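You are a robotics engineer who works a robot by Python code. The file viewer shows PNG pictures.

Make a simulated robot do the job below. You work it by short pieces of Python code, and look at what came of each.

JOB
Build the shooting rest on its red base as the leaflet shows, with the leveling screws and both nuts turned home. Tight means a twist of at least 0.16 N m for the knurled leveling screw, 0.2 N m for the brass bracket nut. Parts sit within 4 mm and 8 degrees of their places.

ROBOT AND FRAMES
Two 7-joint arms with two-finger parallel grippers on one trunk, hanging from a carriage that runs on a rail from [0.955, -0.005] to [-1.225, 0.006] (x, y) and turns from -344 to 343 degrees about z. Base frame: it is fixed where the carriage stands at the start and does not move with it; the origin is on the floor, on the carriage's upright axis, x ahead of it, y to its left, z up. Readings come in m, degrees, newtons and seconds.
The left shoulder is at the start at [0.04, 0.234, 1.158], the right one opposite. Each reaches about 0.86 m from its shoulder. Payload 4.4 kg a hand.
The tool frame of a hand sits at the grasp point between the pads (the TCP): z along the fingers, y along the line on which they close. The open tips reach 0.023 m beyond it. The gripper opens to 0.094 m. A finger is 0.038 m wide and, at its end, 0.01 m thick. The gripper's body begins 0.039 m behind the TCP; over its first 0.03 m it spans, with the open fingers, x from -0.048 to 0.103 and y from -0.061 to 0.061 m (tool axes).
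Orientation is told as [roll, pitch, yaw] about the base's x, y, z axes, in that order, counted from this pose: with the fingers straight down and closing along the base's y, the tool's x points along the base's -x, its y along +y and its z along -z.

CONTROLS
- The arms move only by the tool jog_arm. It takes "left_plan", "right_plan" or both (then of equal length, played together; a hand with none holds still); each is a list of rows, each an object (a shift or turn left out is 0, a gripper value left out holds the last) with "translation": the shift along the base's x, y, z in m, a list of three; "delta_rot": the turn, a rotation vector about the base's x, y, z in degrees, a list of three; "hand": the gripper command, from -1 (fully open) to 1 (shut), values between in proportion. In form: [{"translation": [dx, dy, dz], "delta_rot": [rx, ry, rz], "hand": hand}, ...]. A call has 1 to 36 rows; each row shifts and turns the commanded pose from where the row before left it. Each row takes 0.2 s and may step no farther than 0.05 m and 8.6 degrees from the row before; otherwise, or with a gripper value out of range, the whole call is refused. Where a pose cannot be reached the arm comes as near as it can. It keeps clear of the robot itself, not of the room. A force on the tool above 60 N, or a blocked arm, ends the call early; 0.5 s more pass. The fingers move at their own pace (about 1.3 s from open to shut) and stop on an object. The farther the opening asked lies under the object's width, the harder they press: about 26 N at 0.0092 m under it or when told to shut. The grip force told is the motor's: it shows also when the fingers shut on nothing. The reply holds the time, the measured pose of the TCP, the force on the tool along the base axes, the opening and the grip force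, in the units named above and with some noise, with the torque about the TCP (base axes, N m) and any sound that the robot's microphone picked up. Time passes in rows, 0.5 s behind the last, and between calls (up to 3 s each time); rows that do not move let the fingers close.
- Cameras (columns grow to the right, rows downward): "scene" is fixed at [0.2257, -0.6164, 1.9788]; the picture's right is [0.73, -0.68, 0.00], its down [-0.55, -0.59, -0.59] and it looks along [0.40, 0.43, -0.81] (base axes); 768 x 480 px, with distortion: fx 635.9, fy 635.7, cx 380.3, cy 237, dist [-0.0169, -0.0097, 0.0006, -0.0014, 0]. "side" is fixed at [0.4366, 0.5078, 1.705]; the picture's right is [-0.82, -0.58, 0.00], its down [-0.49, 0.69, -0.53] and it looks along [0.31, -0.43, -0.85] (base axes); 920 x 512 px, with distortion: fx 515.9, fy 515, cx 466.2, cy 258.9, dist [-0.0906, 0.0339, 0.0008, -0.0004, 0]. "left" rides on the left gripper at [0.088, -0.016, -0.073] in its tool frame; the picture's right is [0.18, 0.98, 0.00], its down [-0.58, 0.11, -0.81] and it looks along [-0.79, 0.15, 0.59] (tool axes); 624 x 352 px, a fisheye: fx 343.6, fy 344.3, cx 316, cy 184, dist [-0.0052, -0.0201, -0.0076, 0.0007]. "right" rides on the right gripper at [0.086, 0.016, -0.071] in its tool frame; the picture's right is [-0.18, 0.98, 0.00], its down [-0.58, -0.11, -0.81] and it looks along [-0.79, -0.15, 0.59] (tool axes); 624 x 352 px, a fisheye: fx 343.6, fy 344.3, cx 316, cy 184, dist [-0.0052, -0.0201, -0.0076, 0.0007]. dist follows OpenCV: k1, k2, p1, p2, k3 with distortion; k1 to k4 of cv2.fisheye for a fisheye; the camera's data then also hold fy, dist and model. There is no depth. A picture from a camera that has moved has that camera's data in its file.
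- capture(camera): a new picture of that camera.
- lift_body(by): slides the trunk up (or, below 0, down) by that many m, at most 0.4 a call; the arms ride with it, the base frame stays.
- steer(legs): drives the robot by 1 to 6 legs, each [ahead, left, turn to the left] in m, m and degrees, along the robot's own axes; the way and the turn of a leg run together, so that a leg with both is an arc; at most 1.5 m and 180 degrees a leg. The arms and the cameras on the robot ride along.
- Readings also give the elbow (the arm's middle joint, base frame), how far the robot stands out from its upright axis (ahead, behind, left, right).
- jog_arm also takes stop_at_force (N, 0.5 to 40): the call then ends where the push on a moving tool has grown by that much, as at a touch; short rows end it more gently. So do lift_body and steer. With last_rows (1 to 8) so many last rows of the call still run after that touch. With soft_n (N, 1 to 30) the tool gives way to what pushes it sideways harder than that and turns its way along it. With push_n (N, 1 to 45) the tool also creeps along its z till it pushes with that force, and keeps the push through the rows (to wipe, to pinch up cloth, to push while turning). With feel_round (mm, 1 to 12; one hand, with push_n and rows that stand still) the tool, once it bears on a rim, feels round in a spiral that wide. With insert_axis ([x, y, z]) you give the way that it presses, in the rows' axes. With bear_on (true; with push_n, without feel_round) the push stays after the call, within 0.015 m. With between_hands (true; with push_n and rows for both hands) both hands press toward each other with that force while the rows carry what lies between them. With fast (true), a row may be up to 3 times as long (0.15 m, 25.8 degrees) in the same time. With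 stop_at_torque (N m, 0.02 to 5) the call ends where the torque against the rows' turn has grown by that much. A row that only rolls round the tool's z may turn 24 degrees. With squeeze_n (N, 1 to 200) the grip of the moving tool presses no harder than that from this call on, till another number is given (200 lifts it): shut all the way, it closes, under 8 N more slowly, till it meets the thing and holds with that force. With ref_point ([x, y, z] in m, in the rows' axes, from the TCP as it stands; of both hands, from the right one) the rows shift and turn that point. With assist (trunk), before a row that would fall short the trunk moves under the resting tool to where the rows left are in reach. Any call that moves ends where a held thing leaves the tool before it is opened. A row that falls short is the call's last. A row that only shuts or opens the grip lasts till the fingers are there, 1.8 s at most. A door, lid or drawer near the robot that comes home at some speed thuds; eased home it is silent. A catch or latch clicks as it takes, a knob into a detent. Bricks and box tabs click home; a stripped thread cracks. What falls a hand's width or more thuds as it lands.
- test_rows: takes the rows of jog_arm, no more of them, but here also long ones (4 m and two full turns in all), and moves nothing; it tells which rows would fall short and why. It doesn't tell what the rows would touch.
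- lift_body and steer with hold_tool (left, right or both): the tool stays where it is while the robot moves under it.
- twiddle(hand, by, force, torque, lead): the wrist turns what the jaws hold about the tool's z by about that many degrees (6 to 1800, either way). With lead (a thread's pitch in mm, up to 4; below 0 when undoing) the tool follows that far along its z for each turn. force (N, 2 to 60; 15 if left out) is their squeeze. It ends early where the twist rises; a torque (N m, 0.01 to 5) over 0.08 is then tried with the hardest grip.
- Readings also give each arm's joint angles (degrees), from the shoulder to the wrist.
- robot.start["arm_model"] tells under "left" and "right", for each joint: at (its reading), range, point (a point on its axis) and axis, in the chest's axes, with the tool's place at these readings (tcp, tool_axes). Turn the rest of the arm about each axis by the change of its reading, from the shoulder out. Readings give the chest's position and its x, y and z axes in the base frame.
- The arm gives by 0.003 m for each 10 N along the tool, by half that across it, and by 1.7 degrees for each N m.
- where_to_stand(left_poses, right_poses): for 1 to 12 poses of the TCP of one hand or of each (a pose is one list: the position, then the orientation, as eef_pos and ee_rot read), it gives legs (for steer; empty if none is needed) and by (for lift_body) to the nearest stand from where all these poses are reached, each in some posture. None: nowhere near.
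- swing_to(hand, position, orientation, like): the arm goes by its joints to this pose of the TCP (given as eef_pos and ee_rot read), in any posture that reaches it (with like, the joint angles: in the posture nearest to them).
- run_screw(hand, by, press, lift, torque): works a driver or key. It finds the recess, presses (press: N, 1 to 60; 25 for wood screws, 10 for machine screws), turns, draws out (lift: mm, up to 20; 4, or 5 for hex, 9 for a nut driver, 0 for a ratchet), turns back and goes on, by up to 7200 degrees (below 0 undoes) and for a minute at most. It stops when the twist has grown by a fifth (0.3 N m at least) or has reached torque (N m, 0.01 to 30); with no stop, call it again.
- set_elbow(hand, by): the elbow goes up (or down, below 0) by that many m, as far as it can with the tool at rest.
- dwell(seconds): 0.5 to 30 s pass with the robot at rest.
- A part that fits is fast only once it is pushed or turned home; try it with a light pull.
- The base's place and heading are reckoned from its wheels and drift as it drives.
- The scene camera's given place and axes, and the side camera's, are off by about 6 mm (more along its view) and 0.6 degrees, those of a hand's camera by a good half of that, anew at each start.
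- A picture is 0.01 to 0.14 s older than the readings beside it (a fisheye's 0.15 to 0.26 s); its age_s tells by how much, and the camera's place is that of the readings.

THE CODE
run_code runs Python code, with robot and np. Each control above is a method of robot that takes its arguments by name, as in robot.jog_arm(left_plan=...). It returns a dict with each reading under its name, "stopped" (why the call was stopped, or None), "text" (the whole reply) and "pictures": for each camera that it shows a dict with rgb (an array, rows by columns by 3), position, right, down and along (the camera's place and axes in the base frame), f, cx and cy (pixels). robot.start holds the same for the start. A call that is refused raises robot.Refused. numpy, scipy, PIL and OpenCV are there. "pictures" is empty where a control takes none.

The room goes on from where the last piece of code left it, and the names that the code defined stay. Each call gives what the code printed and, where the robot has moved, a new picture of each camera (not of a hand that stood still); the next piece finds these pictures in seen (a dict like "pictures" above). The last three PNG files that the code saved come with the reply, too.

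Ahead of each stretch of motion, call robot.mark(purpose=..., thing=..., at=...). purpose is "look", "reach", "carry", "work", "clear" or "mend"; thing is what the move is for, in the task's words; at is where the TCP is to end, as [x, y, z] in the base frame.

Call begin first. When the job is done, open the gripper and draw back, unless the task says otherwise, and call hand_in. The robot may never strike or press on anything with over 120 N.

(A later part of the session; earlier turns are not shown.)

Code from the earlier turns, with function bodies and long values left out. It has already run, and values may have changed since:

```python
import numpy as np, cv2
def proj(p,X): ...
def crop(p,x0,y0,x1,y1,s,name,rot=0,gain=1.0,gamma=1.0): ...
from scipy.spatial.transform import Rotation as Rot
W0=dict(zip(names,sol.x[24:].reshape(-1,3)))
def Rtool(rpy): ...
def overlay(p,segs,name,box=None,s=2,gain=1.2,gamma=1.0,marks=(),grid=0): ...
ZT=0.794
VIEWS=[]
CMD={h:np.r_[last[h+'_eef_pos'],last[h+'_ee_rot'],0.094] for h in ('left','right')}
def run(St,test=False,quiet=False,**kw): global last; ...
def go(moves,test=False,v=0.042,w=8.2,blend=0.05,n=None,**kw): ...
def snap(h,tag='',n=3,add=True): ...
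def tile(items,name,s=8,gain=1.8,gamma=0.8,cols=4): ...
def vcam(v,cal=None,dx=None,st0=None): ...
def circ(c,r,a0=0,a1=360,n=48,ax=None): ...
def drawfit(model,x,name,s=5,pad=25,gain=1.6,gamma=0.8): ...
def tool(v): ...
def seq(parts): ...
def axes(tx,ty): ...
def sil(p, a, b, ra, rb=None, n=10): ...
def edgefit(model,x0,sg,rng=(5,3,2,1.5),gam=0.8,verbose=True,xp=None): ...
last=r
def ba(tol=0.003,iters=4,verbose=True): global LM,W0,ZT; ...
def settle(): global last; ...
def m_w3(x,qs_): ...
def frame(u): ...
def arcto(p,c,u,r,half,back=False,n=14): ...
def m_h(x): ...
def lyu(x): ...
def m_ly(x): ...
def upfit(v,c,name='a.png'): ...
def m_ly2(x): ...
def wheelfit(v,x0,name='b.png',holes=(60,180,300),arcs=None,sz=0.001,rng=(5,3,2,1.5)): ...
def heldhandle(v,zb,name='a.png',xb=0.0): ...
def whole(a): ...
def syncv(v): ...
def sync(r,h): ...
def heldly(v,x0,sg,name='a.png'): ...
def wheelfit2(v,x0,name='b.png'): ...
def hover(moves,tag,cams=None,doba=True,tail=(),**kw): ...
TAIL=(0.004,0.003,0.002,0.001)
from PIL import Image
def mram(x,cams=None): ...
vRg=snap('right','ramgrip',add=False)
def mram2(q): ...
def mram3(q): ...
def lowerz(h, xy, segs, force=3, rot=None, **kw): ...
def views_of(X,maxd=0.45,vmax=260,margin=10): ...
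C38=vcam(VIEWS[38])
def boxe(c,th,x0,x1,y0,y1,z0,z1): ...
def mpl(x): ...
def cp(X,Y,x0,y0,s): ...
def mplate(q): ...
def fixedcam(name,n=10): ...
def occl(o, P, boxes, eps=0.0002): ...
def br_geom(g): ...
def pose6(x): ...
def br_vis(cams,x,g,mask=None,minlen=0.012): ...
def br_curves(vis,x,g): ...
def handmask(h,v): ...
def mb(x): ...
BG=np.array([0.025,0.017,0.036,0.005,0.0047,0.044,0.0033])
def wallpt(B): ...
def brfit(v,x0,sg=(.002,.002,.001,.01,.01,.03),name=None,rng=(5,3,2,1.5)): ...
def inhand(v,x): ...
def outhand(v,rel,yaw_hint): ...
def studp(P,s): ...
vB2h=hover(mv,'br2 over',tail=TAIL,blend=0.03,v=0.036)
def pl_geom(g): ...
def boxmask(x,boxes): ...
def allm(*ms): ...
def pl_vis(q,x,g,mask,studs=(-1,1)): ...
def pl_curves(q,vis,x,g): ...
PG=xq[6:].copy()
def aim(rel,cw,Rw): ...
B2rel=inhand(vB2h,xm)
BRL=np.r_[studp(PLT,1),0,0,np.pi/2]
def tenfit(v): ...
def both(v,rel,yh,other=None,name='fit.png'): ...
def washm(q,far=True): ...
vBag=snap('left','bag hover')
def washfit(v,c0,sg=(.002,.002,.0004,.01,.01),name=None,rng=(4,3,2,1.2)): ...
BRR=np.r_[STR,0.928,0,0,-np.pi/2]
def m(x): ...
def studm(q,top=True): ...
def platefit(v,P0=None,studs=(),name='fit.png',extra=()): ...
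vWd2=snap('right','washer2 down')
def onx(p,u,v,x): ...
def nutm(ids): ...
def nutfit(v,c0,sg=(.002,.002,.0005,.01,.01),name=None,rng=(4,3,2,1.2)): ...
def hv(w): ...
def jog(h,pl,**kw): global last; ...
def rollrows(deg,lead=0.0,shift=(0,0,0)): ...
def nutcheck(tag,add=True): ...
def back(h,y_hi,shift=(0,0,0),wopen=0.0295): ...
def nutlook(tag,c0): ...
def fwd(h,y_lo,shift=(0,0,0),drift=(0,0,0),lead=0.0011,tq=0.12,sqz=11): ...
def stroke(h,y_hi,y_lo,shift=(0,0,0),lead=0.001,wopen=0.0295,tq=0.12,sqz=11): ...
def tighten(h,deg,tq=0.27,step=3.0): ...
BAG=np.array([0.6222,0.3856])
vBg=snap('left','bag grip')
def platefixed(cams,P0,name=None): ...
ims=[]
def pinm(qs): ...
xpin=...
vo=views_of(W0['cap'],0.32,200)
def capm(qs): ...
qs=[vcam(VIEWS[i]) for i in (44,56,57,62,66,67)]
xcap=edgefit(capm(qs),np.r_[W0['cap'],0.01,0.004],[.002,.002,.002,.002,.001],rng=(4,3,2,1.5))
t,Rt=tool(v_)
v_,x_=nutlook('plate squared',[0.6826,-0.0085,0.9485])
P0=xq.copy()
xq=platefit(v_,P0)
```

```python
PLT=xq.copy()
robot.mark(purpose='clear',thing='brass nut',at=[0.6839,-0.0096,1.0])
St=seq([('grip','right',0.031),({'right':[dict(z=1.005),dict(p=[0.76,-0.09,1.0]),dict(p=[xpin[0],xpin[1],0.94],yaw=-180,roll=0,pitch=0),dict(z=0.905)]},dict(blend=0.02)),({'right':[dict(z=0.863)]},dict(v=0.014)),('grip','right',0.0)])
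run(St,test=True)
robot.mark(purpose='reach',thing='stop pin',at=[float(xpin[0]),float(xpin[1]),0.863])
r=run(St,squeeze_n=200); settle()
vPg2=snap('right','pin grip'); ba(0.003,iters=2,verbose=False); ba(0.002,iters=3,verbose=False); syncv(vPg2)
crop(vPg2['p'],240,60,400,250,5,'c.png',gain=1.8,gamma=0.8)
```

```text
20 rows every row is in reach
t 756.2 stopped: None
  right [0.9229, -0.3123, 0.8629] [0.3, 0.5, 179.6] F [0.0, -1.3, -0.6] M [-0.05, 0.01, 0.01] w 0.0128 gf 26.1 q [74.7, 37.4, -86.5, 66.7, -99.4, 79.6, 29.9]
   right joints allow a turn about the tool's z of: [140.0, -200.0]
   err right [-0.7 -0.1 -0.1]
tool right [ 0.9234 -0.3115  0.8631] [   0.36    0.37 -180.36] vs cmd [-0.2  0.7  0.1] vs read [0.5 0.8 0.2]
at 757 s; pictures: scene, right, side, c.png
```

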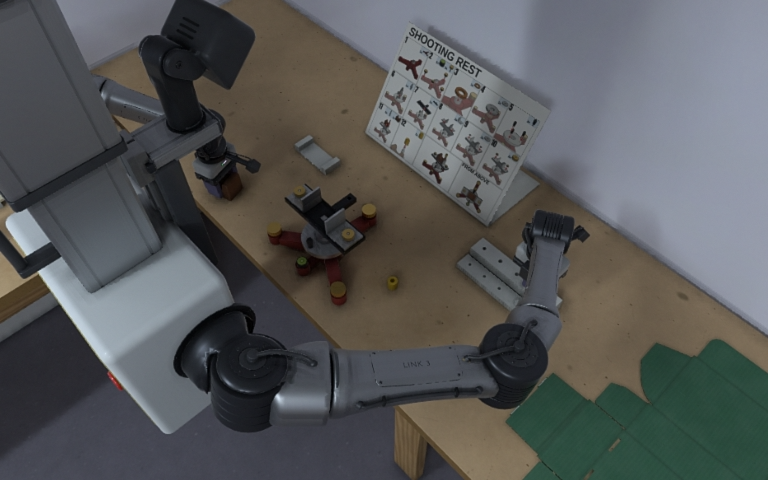

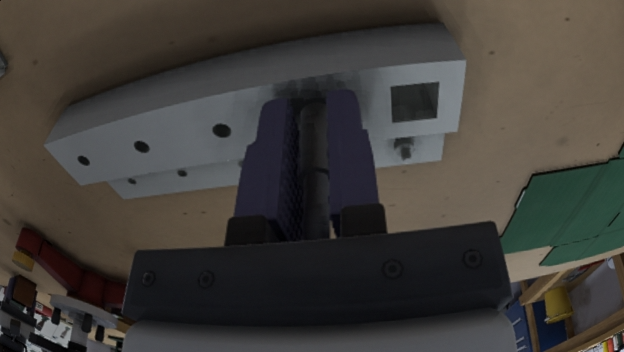

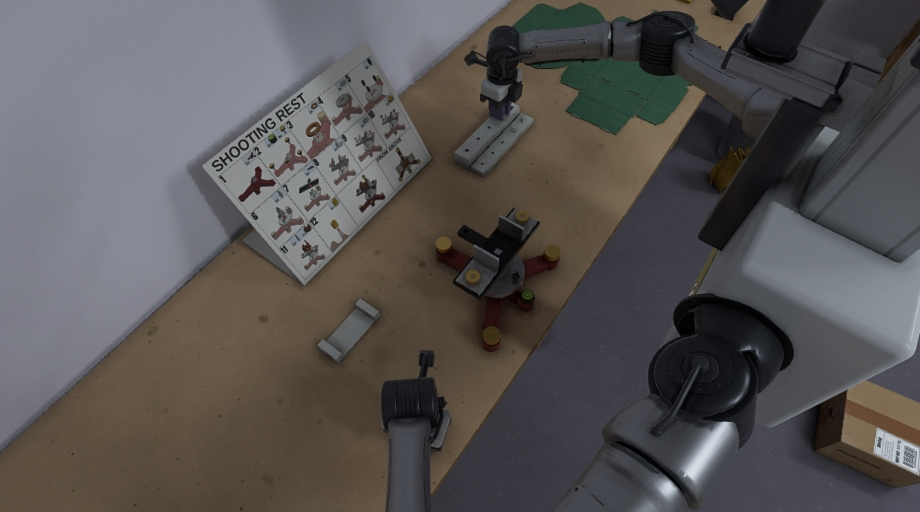

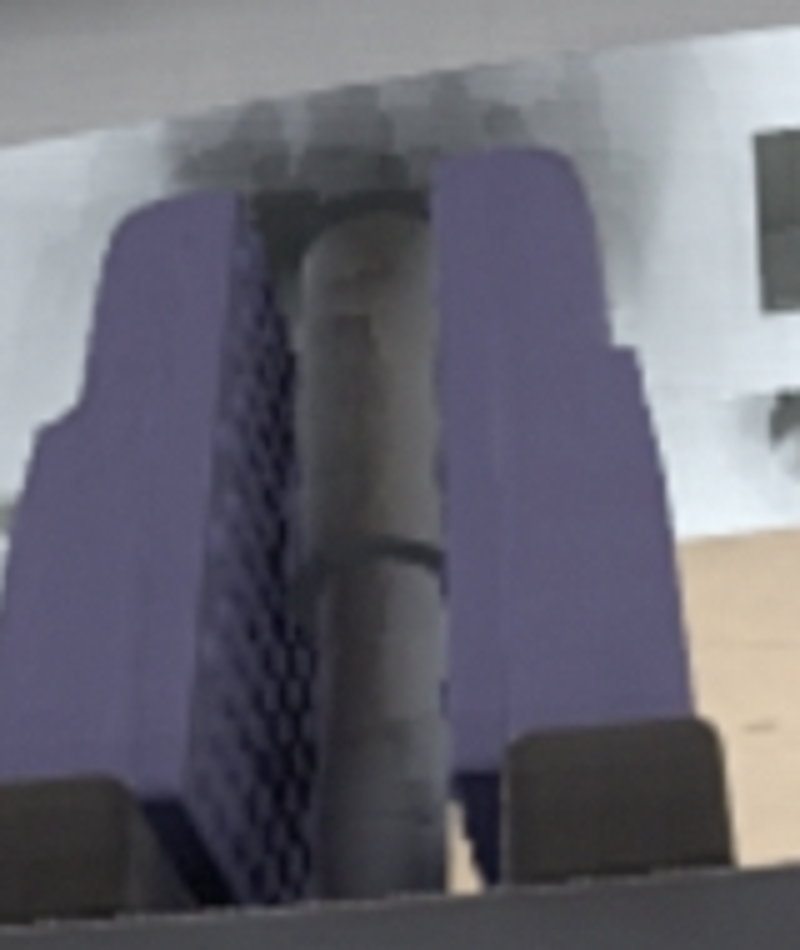

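```python
cS=fixedcam('scene'); cD=fixedcam('side')
xq=platefixed([cS,cD],PLT); print(xq[:3].round(4),np.degrees(xq[3:]).round(2)); PLT=xq.copy()
c,R=pose6(PLT); PH=c+R@[0.071,0,0.0038]; print(PH)
t,Rt=tool(vPg2); PINrel=Rt.T@(np.array([xpin[0],xpin[1],0.8315])-t); PINrel[1]=0; print(PINrel)
tg=PH[:2]-(Rtool([0,0,-180])@PINrel)[:2]
robot.mark(purpose='carry',thing='stop pin',at=[float(tg[0]),float(tg[1]),0.9635])
St=seq([({'right':[dict(dp=[0,0,0.034])]},dict(v=0.011)),({'right':[dict(z=0.93),dict(p=[0.80,-0.04,1.03]),dict(p=[tg[0],tg[1],1.03],yaw=-180,roll=0.2,pitch=0.2),dict(z=1.008)]},dict(blend=0.025,v=0.038))])
for dz in TAIL:
    s=St['right'][-1].copy(); s[2]-=dz; St['right']=np.vstack([St['right'],s])
run(St,test=True)
r=run(St); settle()
vPn=snap('right','pin over',n=8); ba(0.003,iters=2,verbose=False); ba(0.002,iters=3,verbose=False); syncv(vPn)
crop(vPn['p'],250,0,390,190,5.5,'c.png',gain=2.2,gamma=0.75)
```

```text
fit [ 0.6827  0.0692  0.9287  0.0015  0.0088 -0.0055] +- [0.16 0.18 0.32 3.72 4.15 2.05] medres 0.16 n 302
[0.6827 0.0692 0.9287] [ 0.09  0.5  -0.32]
[0.75374265 0.06881272 0.93188551]
[0.00001229 0.         0.03165294]
24 rows every row is in reach
t 761.8 stopped: None
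  right [0.7545, 0.0694, 0.9979] [0.1, 0.2, -180.0] F [0.9, 0.2, -0.9] M [-0.03, 0.0, 0.0] w 0.0128 gf 26.1 q [86.0, 6.8, -85.8, 93.4, -93.9, 94.0, 85.9]
   right joints allow a turn about the tool's z of: [90.0, -250.0]
   err right [ 0.8  0.6 -0.1]
tool right [0.7537 0.0697 0.9976] [   0.09    0.17 -179.93] vs cmd [-0.   0.9 -0.4] vs read [-0.9  0.3 -0.4]
at 762 s; pictures: scene, right, side, c.png
```

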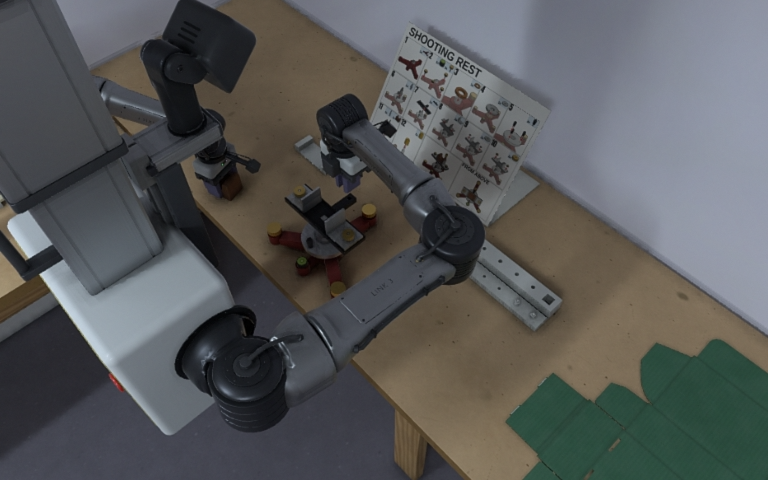

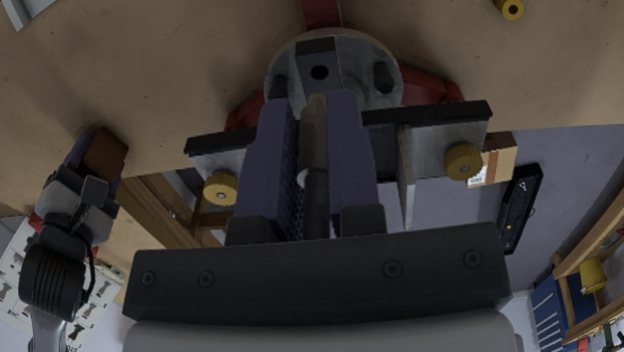

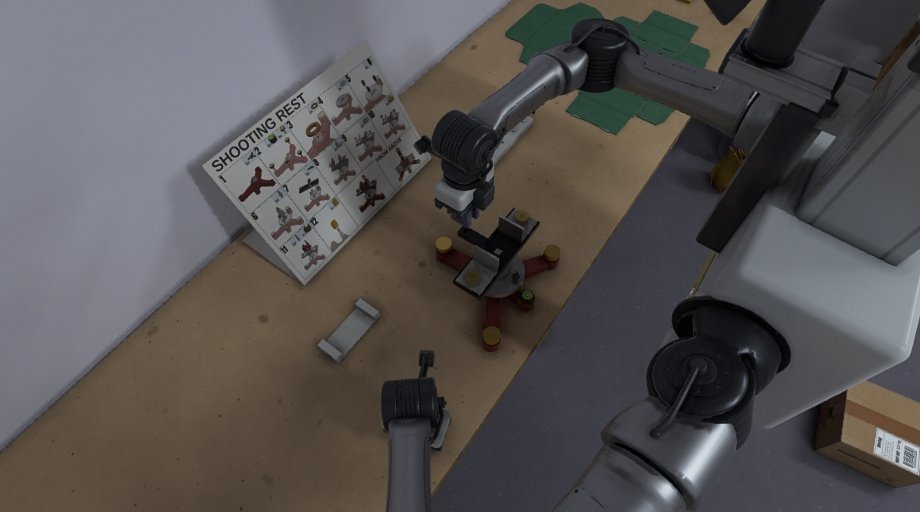

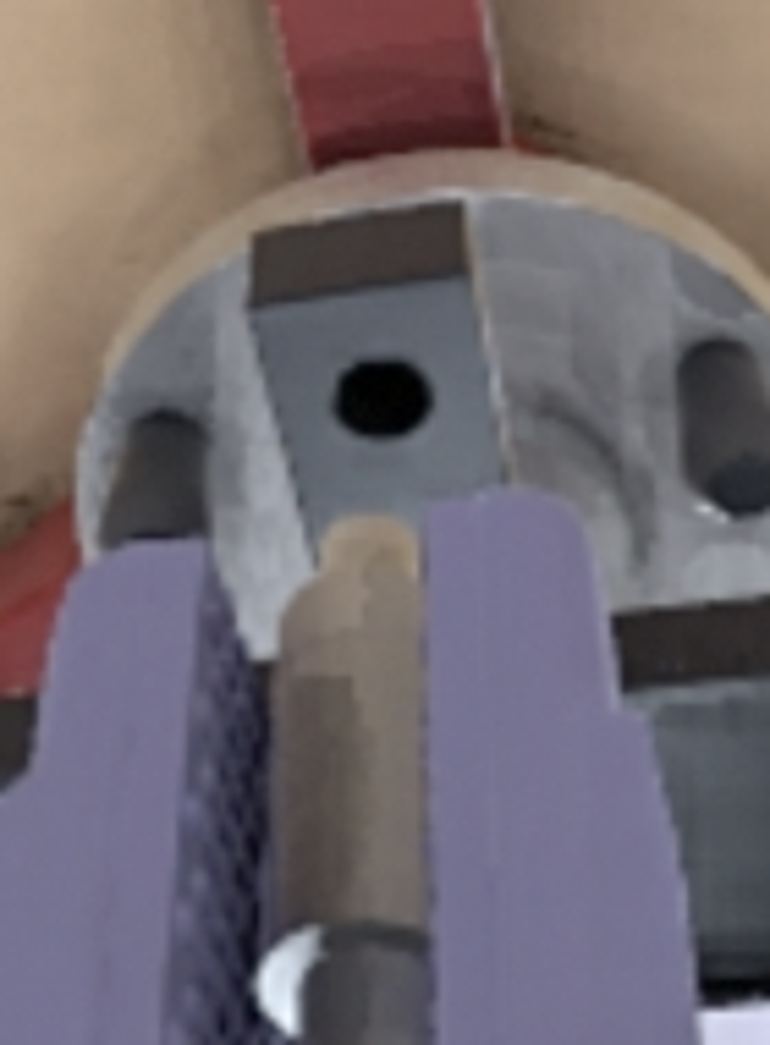

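```python
q=vcam(vPn); t,Rt=tool(vPn); c0=t+Rt@PINrel; print(c0)
def mp(x):
    cx,cy,cz,tx,ty,L,rp,hx,hy,hz,hth=x; A=axes(tx,ty); u=A[:,2]; c=np.array([cx,cy,cz]); o=[]
    s=sil(q,c+0.003*u,c+0.024*u,0.0069)
    left=min(s,key=lambda e: proj(q,e[1])[:,0].mean()); o.append(left)
    o+=sil(q,c-(L-0.002)*u,c-(L-0.0055)*u,rp,n=4)
    o.append(arcto(q,c-(L-0.0007)*u,u,rp-0.0002,55,n=10))
    a=arcto(q,c+0.0338*u,u,0.0069,75,n=24); uv=proj(q,a[1]); o.append((q,a[1][uv[:,0]<305]))
    s=sil(q,c+0.038*u,c+0.052*u,0.0045); o.append(min(s,key=lambda e: proj(q,e[1])[:,0].mean()))
    h=np.array([hx,hy,hz]); Rz=Rot.from_rotvec([0,0,hth]).as_matrix()
    o.append((q,circ(h,0.0043,n=30)))
    o.append((q,np.linspace([0.01,0.01,0],[-0.012,0.01,0],12)@Rz.T+h)); o.append((q,np.linspace([0.01,-0.01,0],[-0.01,-0.01,0],12)@Rz.T+h))
    return o
def mp_fixed(x0):
    base=mp(x0); n=[len(c) for _,c in base]
    def m(x):
        o=mp(x); return [(q,np.array(c)[:k] if len(c)>=k else np.vstack([c]+[c[-1:]]*(k-len(c)))) for (q_,c),k in zip(o,n)]
    return m
x0=np.r_[c0,0,0,0.012,0.004,0.7535,0.069,0.932,0]
m=mp_fixed(x0)
xx=edgefit(m,x0,[.0007,.001,.0003,.006,.008,.003,.0003,.002,.002,.0005,.02],rng=(4,3,2,1.3))
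drawfit(m,xx,'fit.png',s=6,pad=14,gain=2.2,gamma=0.75)
u=axes(xx[3],xx[4])[:,2]; print('peg end',(xx[:3]-xx[5]*u).round(4),'hole',xx[7:10].round(4),np.degrees(xx[[3,4,10]]).round(2))
xq=platefit(vPn,PLT,name='b.png'); c,R=pose6(xq); print((c+R@[0.0708,0,0.0038]).round(4),xq.round(4))
```

```text
[0.75383592 0.06966599 0.96590268]
fit [ 0.7536  0.0699  0.9659 -0.0074  0.0033  0.011   0.0042  0.752   0.0688  0.932  -0.0053] +- [0.4  0.12 0.27 2.87 7.09 0.52 0.11 0.3  0.07 0.41 7.64] medres 0.22 n 97
peg end [0.7536 0.0698 0.9549] hole [0.752  0.0688 0.932 ] [-0.42  0.19 -0.31]
fit [ 0.6827  0.0694  0.9279  0.0022  0.006  -0.0066] +- [0.44 0.3  0.44 4.25 4.03 3.85] medres 0.26 n 80
[0.7536 0.0689 0.9313] [ 0.6827  0.0694  0.9279  0.0022  0.006  -0.0066]
at 762 s; pictures: fit.png, b.png
```

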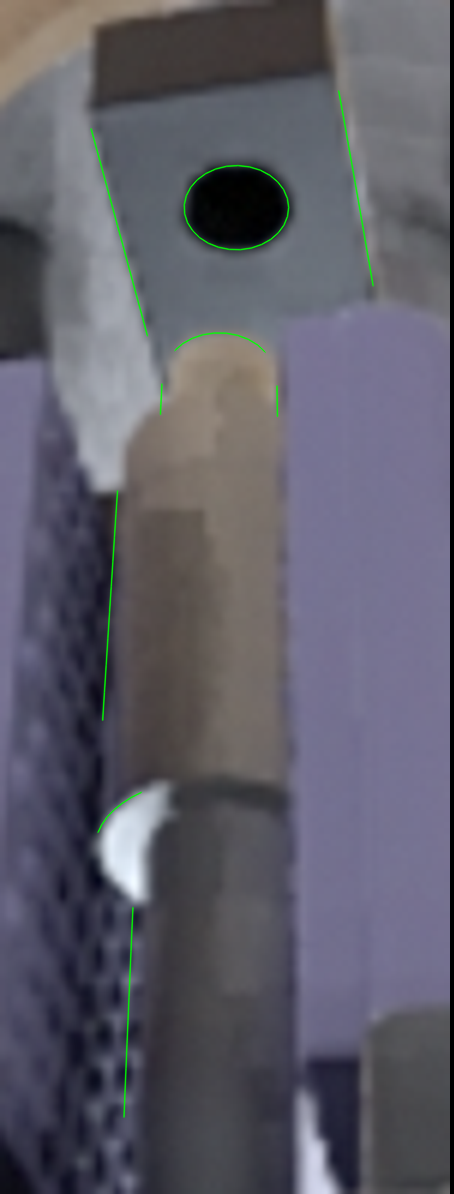

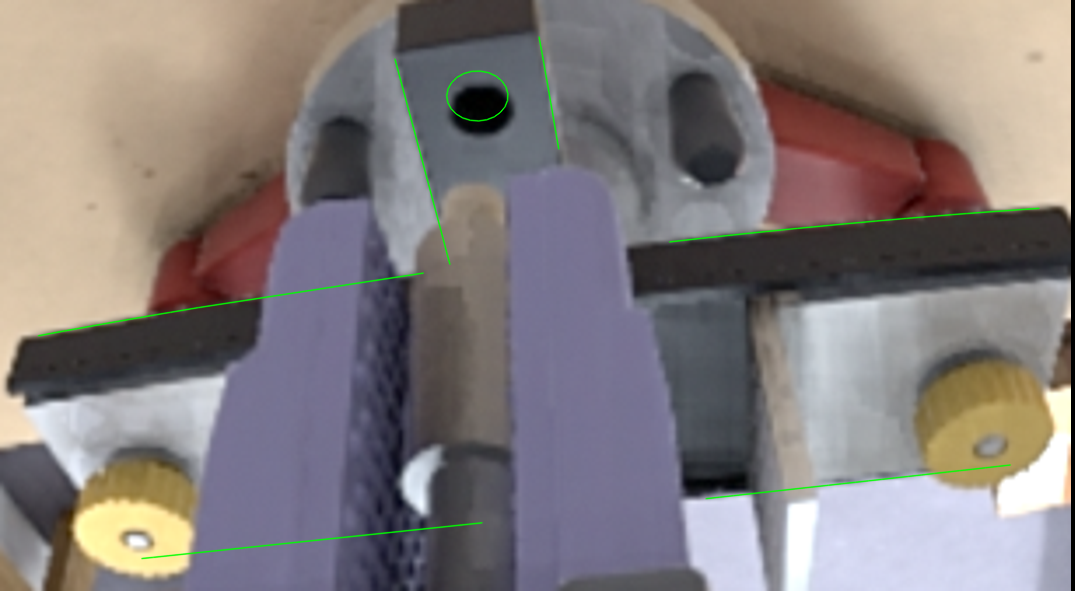

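```python
vSq=[v for v in VIEWS if v['tag']=='plate squared'][0]; vN1=[v for v in VIEWS if v['tag']=='nut1 over'][0]; vS3=[v for v in VIEWS if v['tag']=='nut1 s3'][0]
vs=[(vB2h,[0.6832,0.0698,0.9278,0,0,0]),(vN1,[0.6828,0.0703,0.928,0,0,-0.008]),(vSq,[0.6832,0.0693,0.9277,0,0,-0.0015]),(vPn,list(xq)),(vS3,[0.683,0.07,0.928,0,0,0])]
items=[]
for v,P0 in vs:
    q_=vcam(v); ms=[handmask(v['cam'],v)]
    if v is vB2h: ms.append(boxmask(outhand(vB2h,B2rel,np.pi/2),br_geom(BG)[1]))
    else: ms+=[boxmask(BRL,br_geom(BG)[1]),boxmask(BRR,br_geom(BG)[1])]
    if v is vPn: ms.append(boxmask(np.r_[xx[:3],0,0,0],[([-0.008,-0.008,-0.012],[0.008,0.008,0.06])]))
    vis=[e for e in pl_vis(q_,np.array(P0),PG,allm(*ms),studs=()) if e[0] not in (6,13,14,'pin')]
    items.append((q_,vis))
def mj(x):
    px,az,rh=x[:3]; o=[]
    for k,(q_,vis) in enumerate(items):
        P=x[3+6*k:9+6*k]; c,R=pose6(P)
        o+=pl_curves(q_,vis,P,PG); o.append((q_,circ([px,0,az],rh,n=30)@R.T+c))
    return o
x0=np.r_[0.0703,0.005,0.0043,np.concatenate([p for v,p in vs])]
xj=edgefit(mj,x0,np.r_[.002,.002,.0003,np.tile([.0007,.001,.0004,.003,.003,.02],len(vs))],rng=(3,2,1.5),verbose=False)
print(xj[:3].round(5)); print(xj[3:].reshape(-1,6).round(4))
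c,R=pose6(xj[21:27]); PH=c+R@[xj[0],0,xj[1]]; print('hole',PH.round(4))
tile([(it[0],int(proj(it[0],PH)[0])-22,max(0,int(proj(it[0],PH)[1])-22),44,44) for it in items],'t.png',s=6,cols=5,gain=2.5)
ims=[]
for k,(q_,vis) in enumerate(items):
    c,R=pose6(xj[3+6*k:9+6*k]); uv=proj(q_,c+R@[xj[0],0,xj[1]])
    ims.append(overlay(q_,[circ([xj[0],0,xj[1]],xj[2],n=30)@R.T+c],None,box=(int(uv[0])-22,int(uv[1])-22,int(uv[0])+22,int(uv[1])+22),s=6,gain=2.5,gamma=0.8))
Image.fromarray(np.hstack(ims)).save('t.png')
```

```text
[0.0699  0.00529 0.00425]
[[ 0.683   0.07    0.9278  0.0005  0.0004 -0.0012]
 [ 0.6828  0.07    0.928  -0.001   0.0007 -0.0078]
 [ 0.6833  0.0681  0.9278  0.0008  0.0011 -0.0006]
 [ 0.6827  0.069   0.9279  0.002   0.0047 -0.0061]
 [ 0.6829  0.0703  0.9282  0.0002  0.0014 -0.0065]]
hole [0.7526 0.0686 0.9329]
at 762 s; pictures: t.png
```

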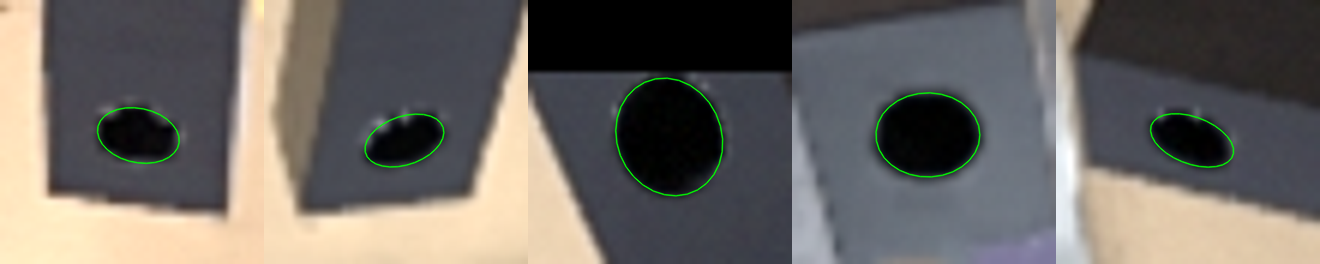

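```python
PG[7]=0.0700
r=lowerz('right',CMD['right'][:2]+[-0.0011,-0.0011],[(0.979,0.0025),(0.973,0.001),(0.961,0.0012)],force=4,rot=[0.2,0.2,-180])
settle(); print(last['right_contact_force'],last['right_moment'])
vPd=snap('right','pin down',n=6); ba(0.003,iters=2,verbose=False); ba(0.002,iters=3,verbose=False); syncv(vPd)
t,Rt=tool(vPd); print('shoulder',(t+Rt@PINrel).round(4))
crop(vPd['p'],250,40,390,190,6,'c.png',gain=2.4,gamma=0.75)
```

```text
t 767.9 stopped: stopped in row 24 (right hand): the force on the tool changed by as much as was asked; the commanded pose now lies on the row's line, as far along as the tool got
  right [0.7537, 0.0685, 0.9647] [0.1, 0.1, -180.0] F [0.3, -0.1, 2.0] M [0.06, 0.07, -0.01] w 0.0128 gf 26.5 q [83.3, 7.1, -88.0, 93.3, -96.7, 91.6, 85.6]
   right joints allow a turn about the tool's z of: [90.0, -250.0] | heard: snap | stopped in row 24 (right hand): the force on the tool changed by as much as was asked; the commanded pose now lies on the row's line, as far along as the tool got
   err right [ 1.1 -0.1  3.7]
   synced right
[1.1, -0.1, 2.2] [0.04, 0.11, -0.01]
tool right [0.7535 0.0686 0.9637] [   0.04    0.06 -179.97] vs cmd [-0.2  0.1 -1. ] vs read [-0.2  0.1 -1. ]
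shoulder [0.7536 0.0686 0.9321]
at 768 s; pictures: scene, right, side, c.png
```

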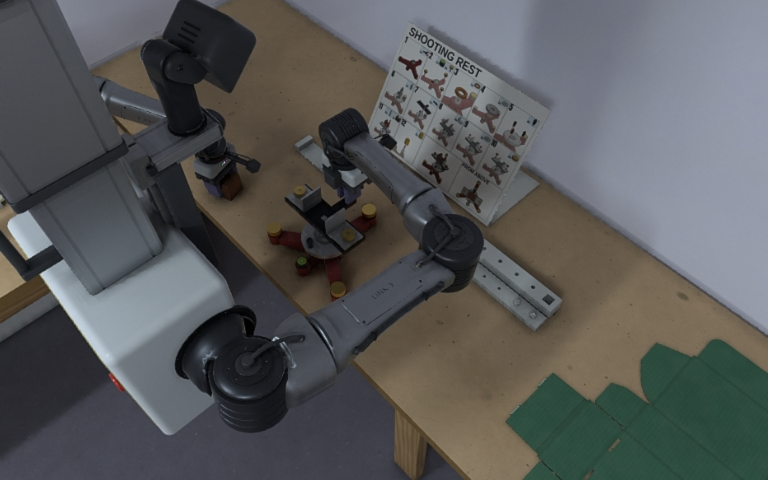

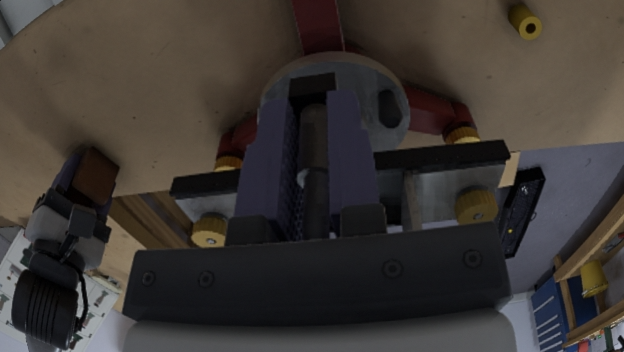

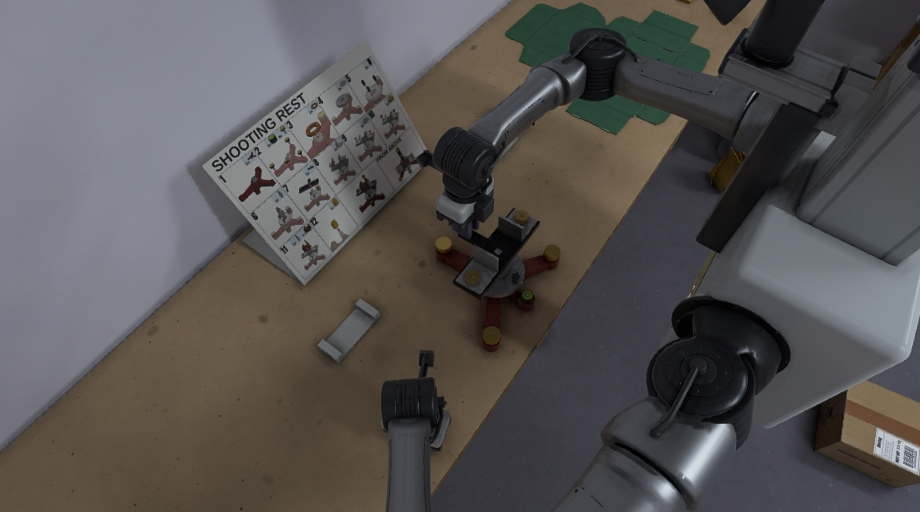

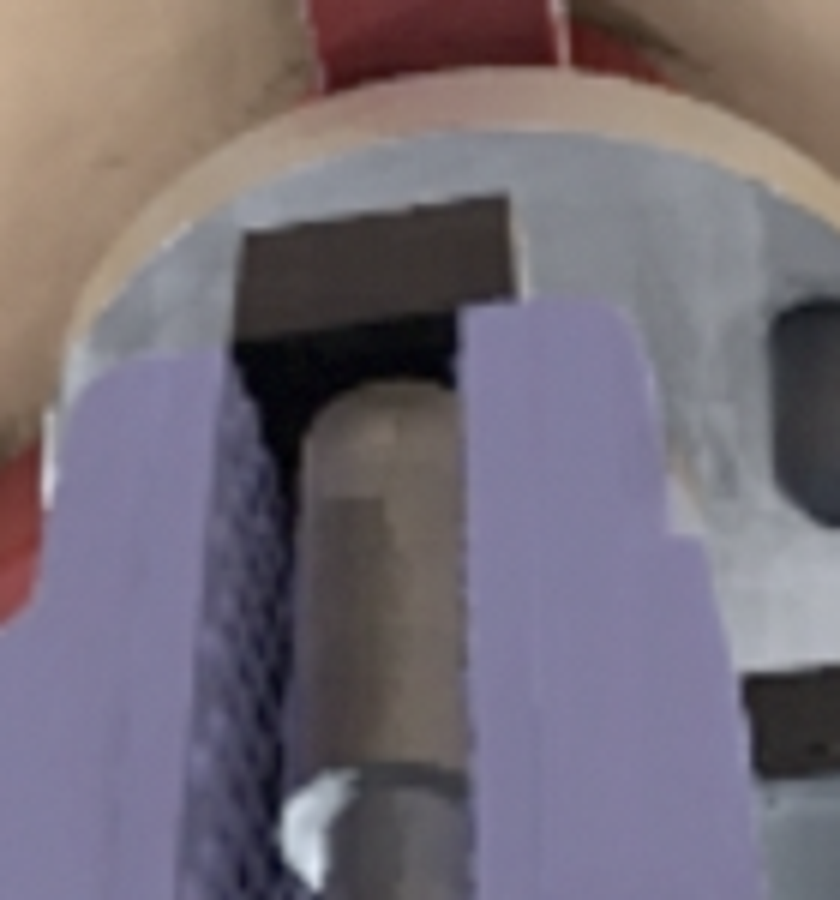

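```python
cS=fixedcam('scene',4); cD=fixedcam('side',4); t,Rt=tool(vPd)
segs=[]
for hgt in (0.09,0.12): segs.append(circ(t+[0,0,hgt],0.064,n=60))
bx=[np.array([[a,b,-0.054] for a,b in ((-0.048,-0.061),(-0.048,0.061),(0.03,0.061),(0.03,-0.061),(-0.048,-0.061))])@Rt.T+t]
a=overlay(cD,segs+bx,None,box=(410,130,530,260),s=5.5,gain=2.2,gamma=0.75); b=overlay(cS,segs+bx,None,box=(290,90,410,220),s=5.5,gain=2.2,gamma=0.75)
Image.fromarray(np.hstack([a,b])).save('ov.png')
crop(vPd['p'],0,130,150,352,4,'c.png',gain=2.2,gamma=0.75)
CAP=xcap[:2]
St=seq([('grip','right',0.03),({'right':[dict(z=1.03),dict(p=[0.765,-0.02,1.03],yaw=-205,w=0.04),dict(p=[CAP[0]+0.004,CAP[1]-0.012,0.96],yaw=-245,roll=0,pitch=0),dict(p=[CAP[0],CAP[1],0.865])]},dict(blend=0.02)),({'right':[dict(z=0.829)]},dict(v=0.013)),('grip','right',0.0)])
run(St,test=True)
```

```text
20 rows every row is in reach
at 768 s; pictures: scene, side, ov.png, c.png
```

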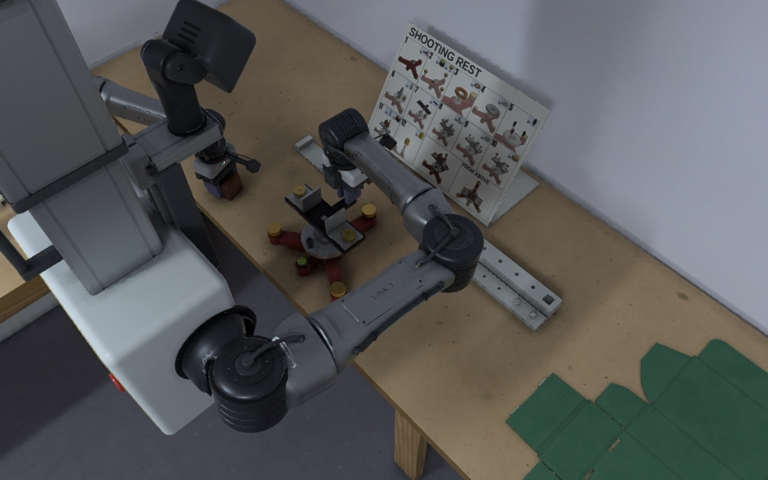

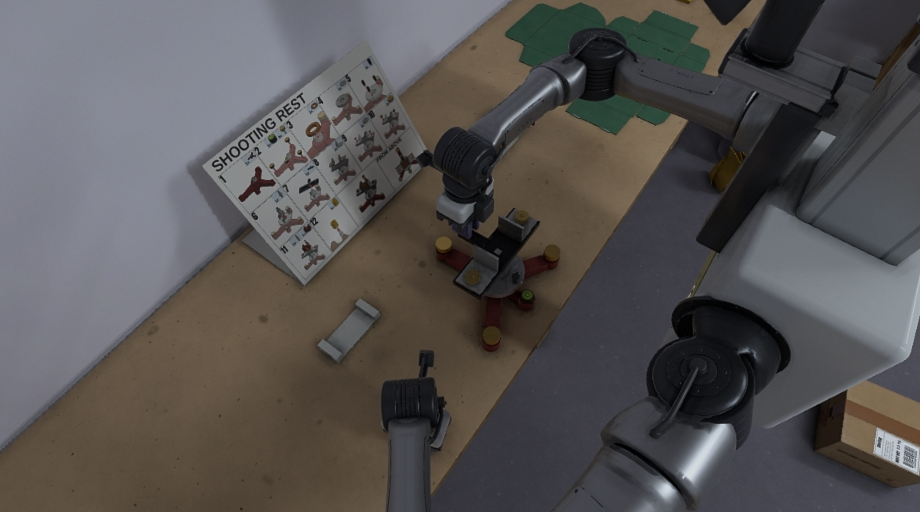

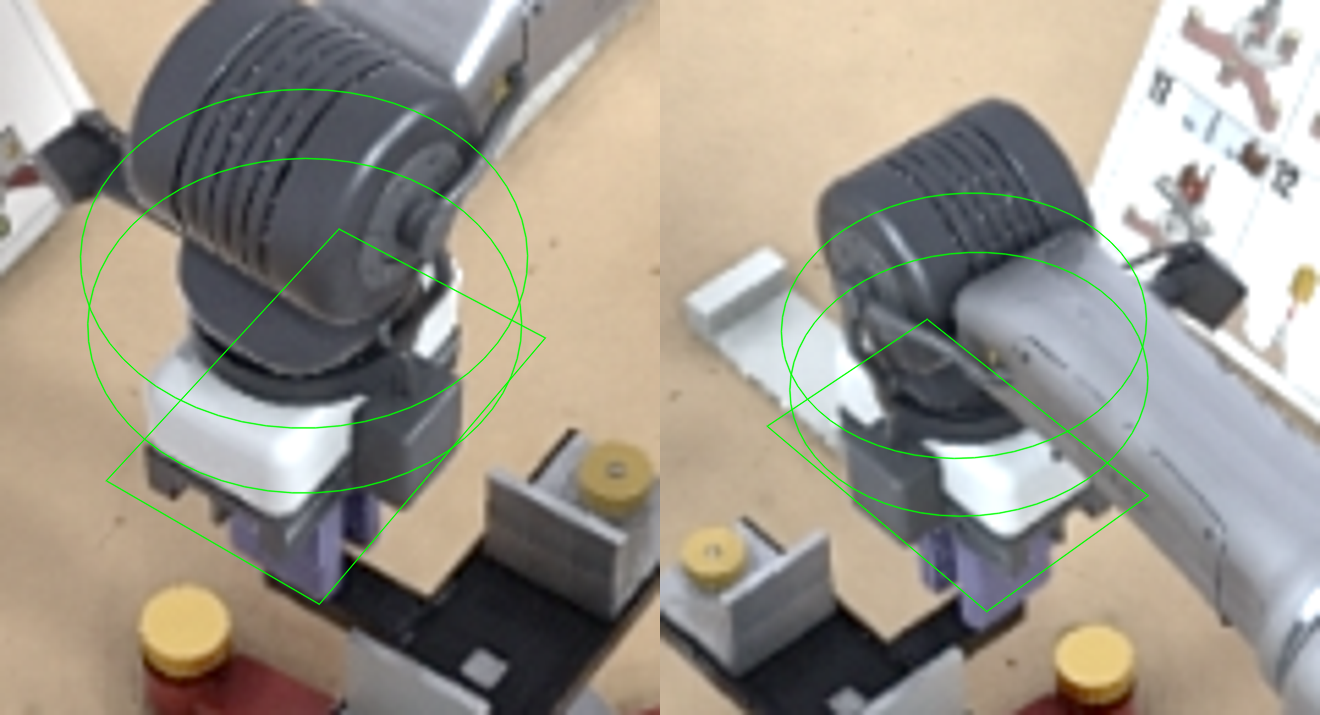

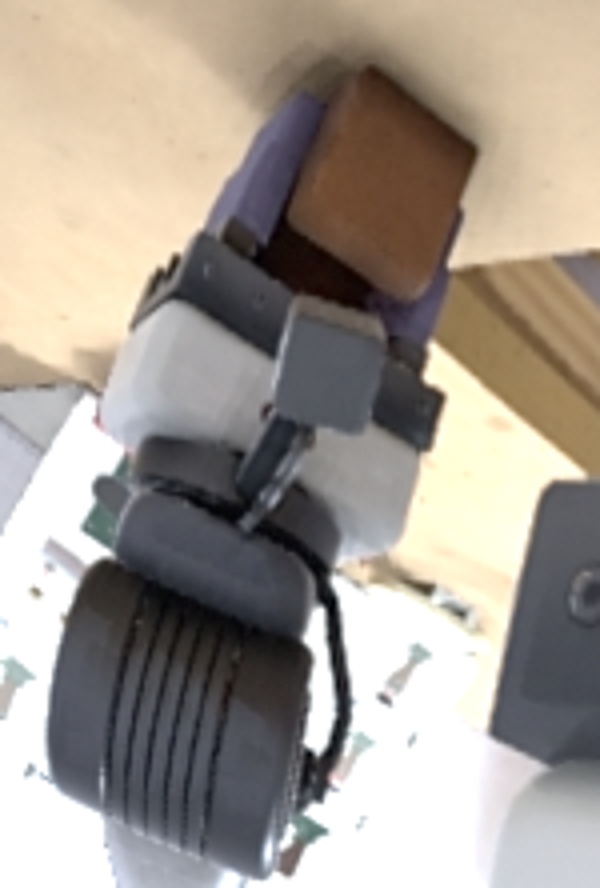

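```python
robot.mark(purpose='reach',thing='yellow cap',at=[float(CAP[0]),float(CAP[1]),0.829])
r=run(St,squeeze_n=200); settle()
vCg=snap('right','cap grip',n=6); ba(0.003,iters=2,verbose=False); ba(0.002,iters=3,verbose=False); syncv(vCg)
def capfit(v,c0,sg=(.002,.002,.0004,.005,.005),name=None,rng=(4,3,2,1.2)):
    q=vcam(v); t,Rt=tool(v)
    e1=Rt[:,0].copy(); e1[2]=0; e1/=np.linalg.norm(e1); e2=np.cross([0,0,1],e1)
    ring=lambda a0,a1,n: np.array([np.cos(a)*e1+np.sin(a)*e2 for a in np.radians(np.linspace(a0,a1,n))])
    def m(x):
        A=axes(x[3],x[4]); c=x[:3]
        return [(q,c+0.0109*ring(-45,45,16)@A.T),(q,c+0.0109*ring(135,225,16)@A.T),(q,c+0.0048*ring(0,360,24)@A.T),(q,c-0.0217*A[:,2]+0.0109*ring(-35,35,12)@A.T)]
    x=edgefit(m,np.r_[c0,0,0],list(sg),rng=rng)
    if name: drawfit(m,x,name,s=8,pad=22)
    return x
t,Rt=tool(vCg); xc=capfit(vCg,[CAP[0],CAP[1],0.821],name='a.png'); Crel=Rt.T@(xc[:3]-t); print(Crel)
# bag in the left hand
q=vcam(vBg); t,Rt=tool(vBg)
def bagm(q):
    def m(x):
        cx,cy,th,hx,hy=x; R=Rot.from_rotvec([0,0,th]).as_matrix(); c=np.array([cx,cy,ZT])
        return [(q,np.linspace([-hx*.7,-hy,0.002],[hx*.7,-hy,0.002],20)@R.T+c)]
    return m
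segs=boxe(BAG,np.radians(17.2),-0.0244,0.0244,-0.035,0.035,ZT,ZT+0.055)
a=overlay(q,segs,None,box=(220,0,500,200),s=2.6,gain=2.4,gamma=0.75)
b=overlay(vcam(vBag),segs,None,box=(220,0,500,200),s=2.6,gain=2.4,gamma=0.75)
c=overlay(C38,segs,None,box=(500,100,624,230),s=4,gain=2.4,gamma=0.75)
d=overlay(vcam(vWd2),segs,None,box=(30,70,160,200),s=4,gain=2.4,gamma=0.75)
Image.fromarray(np.hstack([a,b])).save('ov.png'); Image.fromarray(np.hstack([c,d])).save('ov2.png')
```

```text
t 773.6 stopped: None
  right [0.7248, -0.0946, 0.8272] [0.0, 0.2, 114.8] F [-0.4, 0.1, -0.1] M [-0.01, 0.01, -0.03] w 0.0203 gf 26.7 q [68.8, 31.0, -93.0, 108.9, -112.0, 83.0, 144.6]
   right joints allow a turn about the tool's z of: [30.0, -320.0]
   err right [-0.9 -2.  -1.8]
tool right [ 0.7255 -0.093   0.8276] [  -0.14    0.07 -245.21] vs cmd [-0.2 -0.4 -1.4] vs read [0.7 1.6 0.4]
fit [ 0.7254 -0.0928  0.8209 -0.0007 -0.0001] +- [0.12 0.29 0.25 3.88 4.49] medres 0.31 n 66
[-0.00028599 -0.0000087   0.00674868]
at 774 s; pictures: scene, right, side, a.png, ov.png, ov2.png
```

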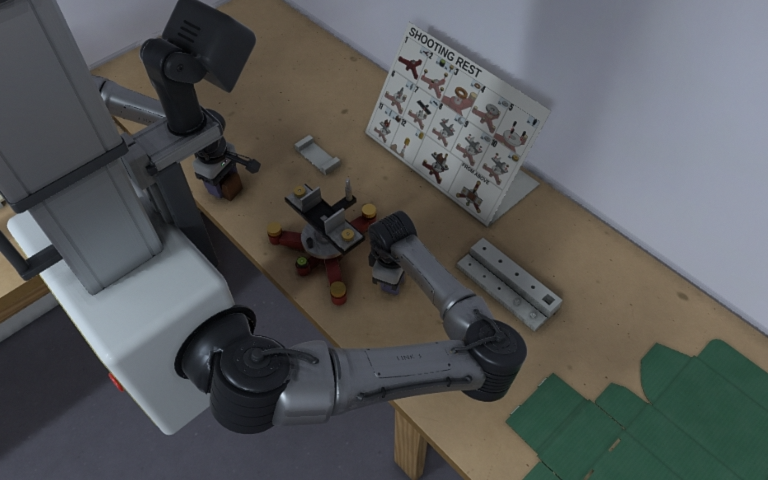

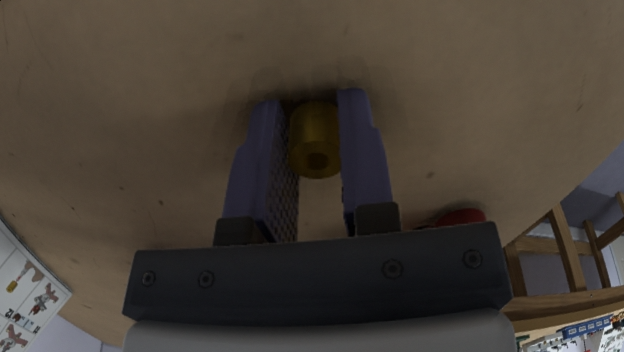

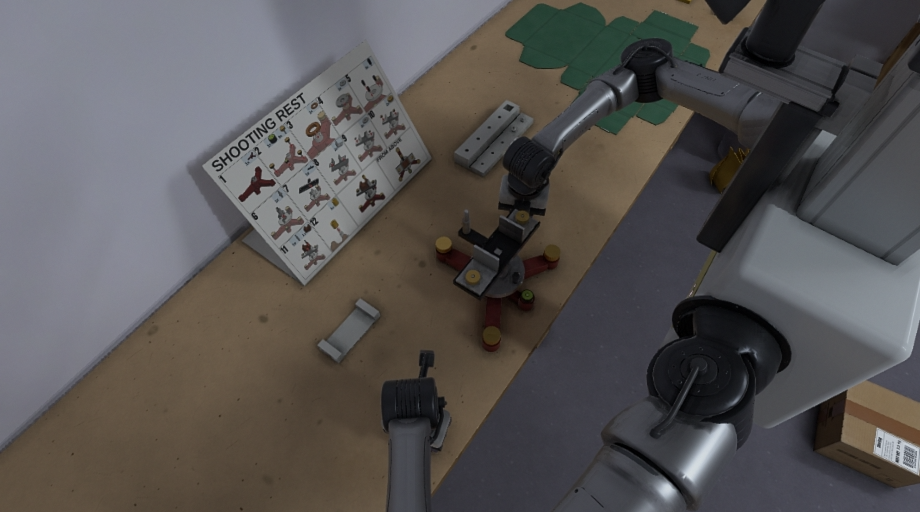

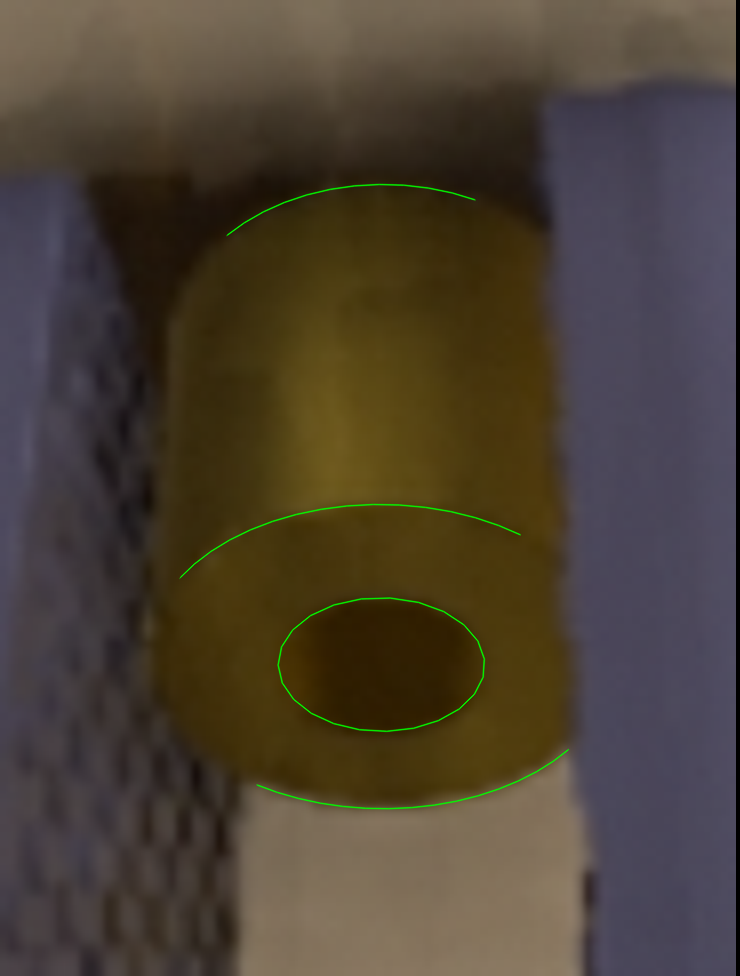

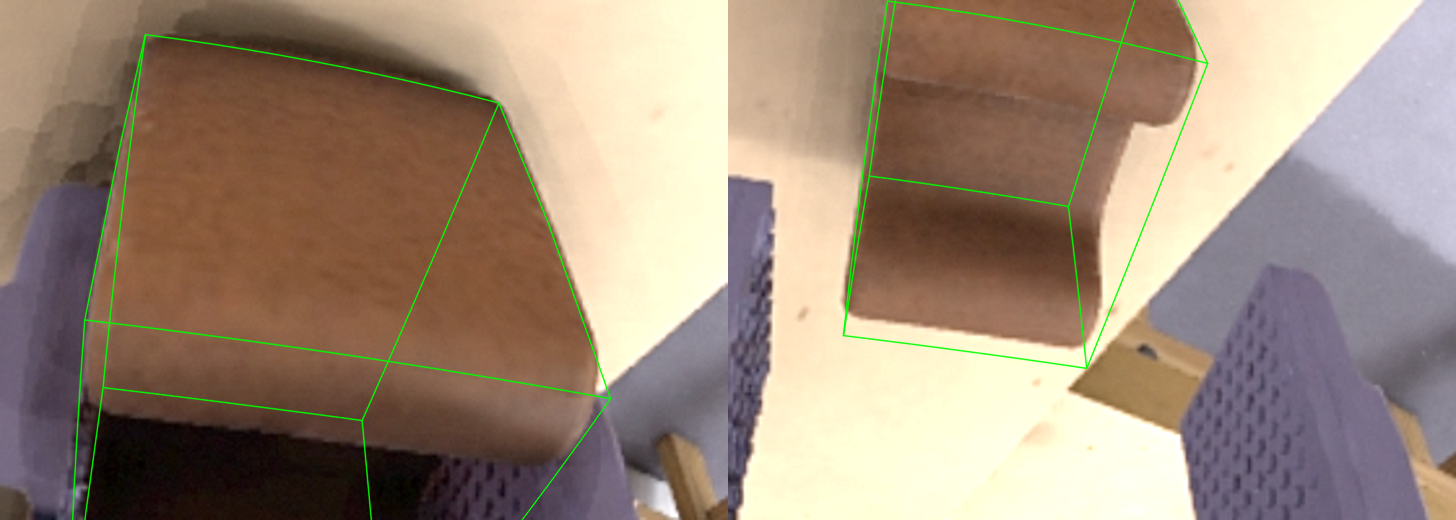

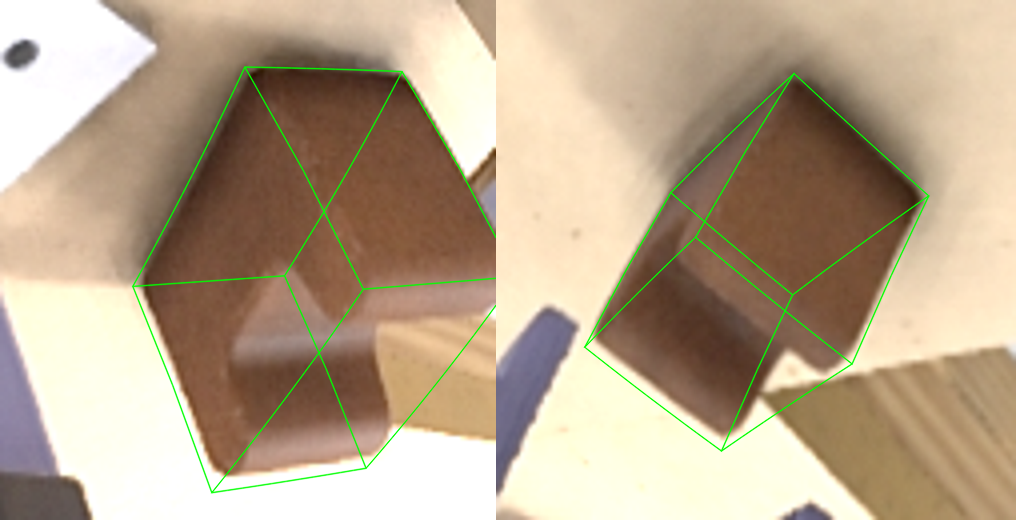

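```python
cS=fixedcam('scene'); cD=fixedcam('side')
xq=platefixed([cS,cD],PLT); print(xq[:3].round(4),np.degrees(xq[3:]).round(2)); PLT=xq.copy()
t,Rt=tool(vBg); BAGrel=(Rt.T@(np.r_[BAG,ZT]-t),Rt.T@Rot.from_rotvec([0,0,np.radians(17.3)]).as_matrix()); print(BAGrel[0])
tg,rp=aim(BAGrel,np.r_[PLT[:2],0.928],Rot.from_rotvec([0,0,PLT[5]]).as_matrix()); print(tg.round(4),rp.round(2))
robot.mark(purpose='carry',thing='bag',at=[float(c) for c in tg])
mv={'left':[dict(z=0.90),dict(p=[0.665,0.25,1.035],yaw=97),dict(p=[tg[0],tg[1],1.04],yaw=rp[2],roll=rp[0],pitch=rp[1]),dict(z=1.026)],
    'right':[dict(dp=[0.002,-0.004,0.04]),dict(p=[0.76,-0.135,0.92]),dict(p=[0.80,-0.16,0.98])]}
go(mv,test=True,blend=0.025,v=0.034)
vBh=hover(mv,'bag over',cams=['left'],tail=TAIL,blend=0.025,v=0.034)
crop(vBh['p'],150,0,560,250,3.4,'c.png',gain=2.2,gamma=0.75)
```

```text
fit [ 0.6822  0.0693  0.9289  0.0016  0.0128 -0.0106] +- [0.17 0.2  0.33 3.88 4.32 2.26] medres 0.19 n 281
[0.6822 0.0693 0.9289] [ 0.09  0.73 -0.61]
[0.00069099 0.0003595  0.0347895 ]
[0.6827 0.07   0.9628] [ 0.3   0.02 89.39]
15 rows every row is in reach
t 778.1 stopped: None
  left [0.6816, 0.0685, 1.0161] [0.1, 0.1, 89.3] F [-0.2, -0.7, -2.3] M [0.04, -0.02, -0.01] w 0.0488 gf 26.1 q [85.9, 30.7, -83.5, 123.4, -90.5, 95.5, 2.2]
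  right [0.7997, -0.161, 0.9816] [0.0, 0.3, 114.8] F [0.3, -0.4, -0.3] M [0.03, 0.04, -0.01] w 0.0203 gf 25.9 q [81.9, 37.9, -82.9, 104.3, -95.9, 93.6, 130.7]
   left joints allow a turn about the tool's z of: [170.0, -170.0] | right joints allow a turn about the tool's z of: [40.0, -300.0]
   err left [-1.1 -1.5  0.1]
   err right [-0.3 -1.   1.6]
view 88 [ 0.6 -0.  -0.2] tool left [0.6815 0.0685 1.017 ] [ 0.15  0.07 89.38] vs cmd [-1.2 -1.5  1. ] vs read [-0.2 -0.4  1. ]
at 779 s; pictures: scene, right, left, side, c.png
```

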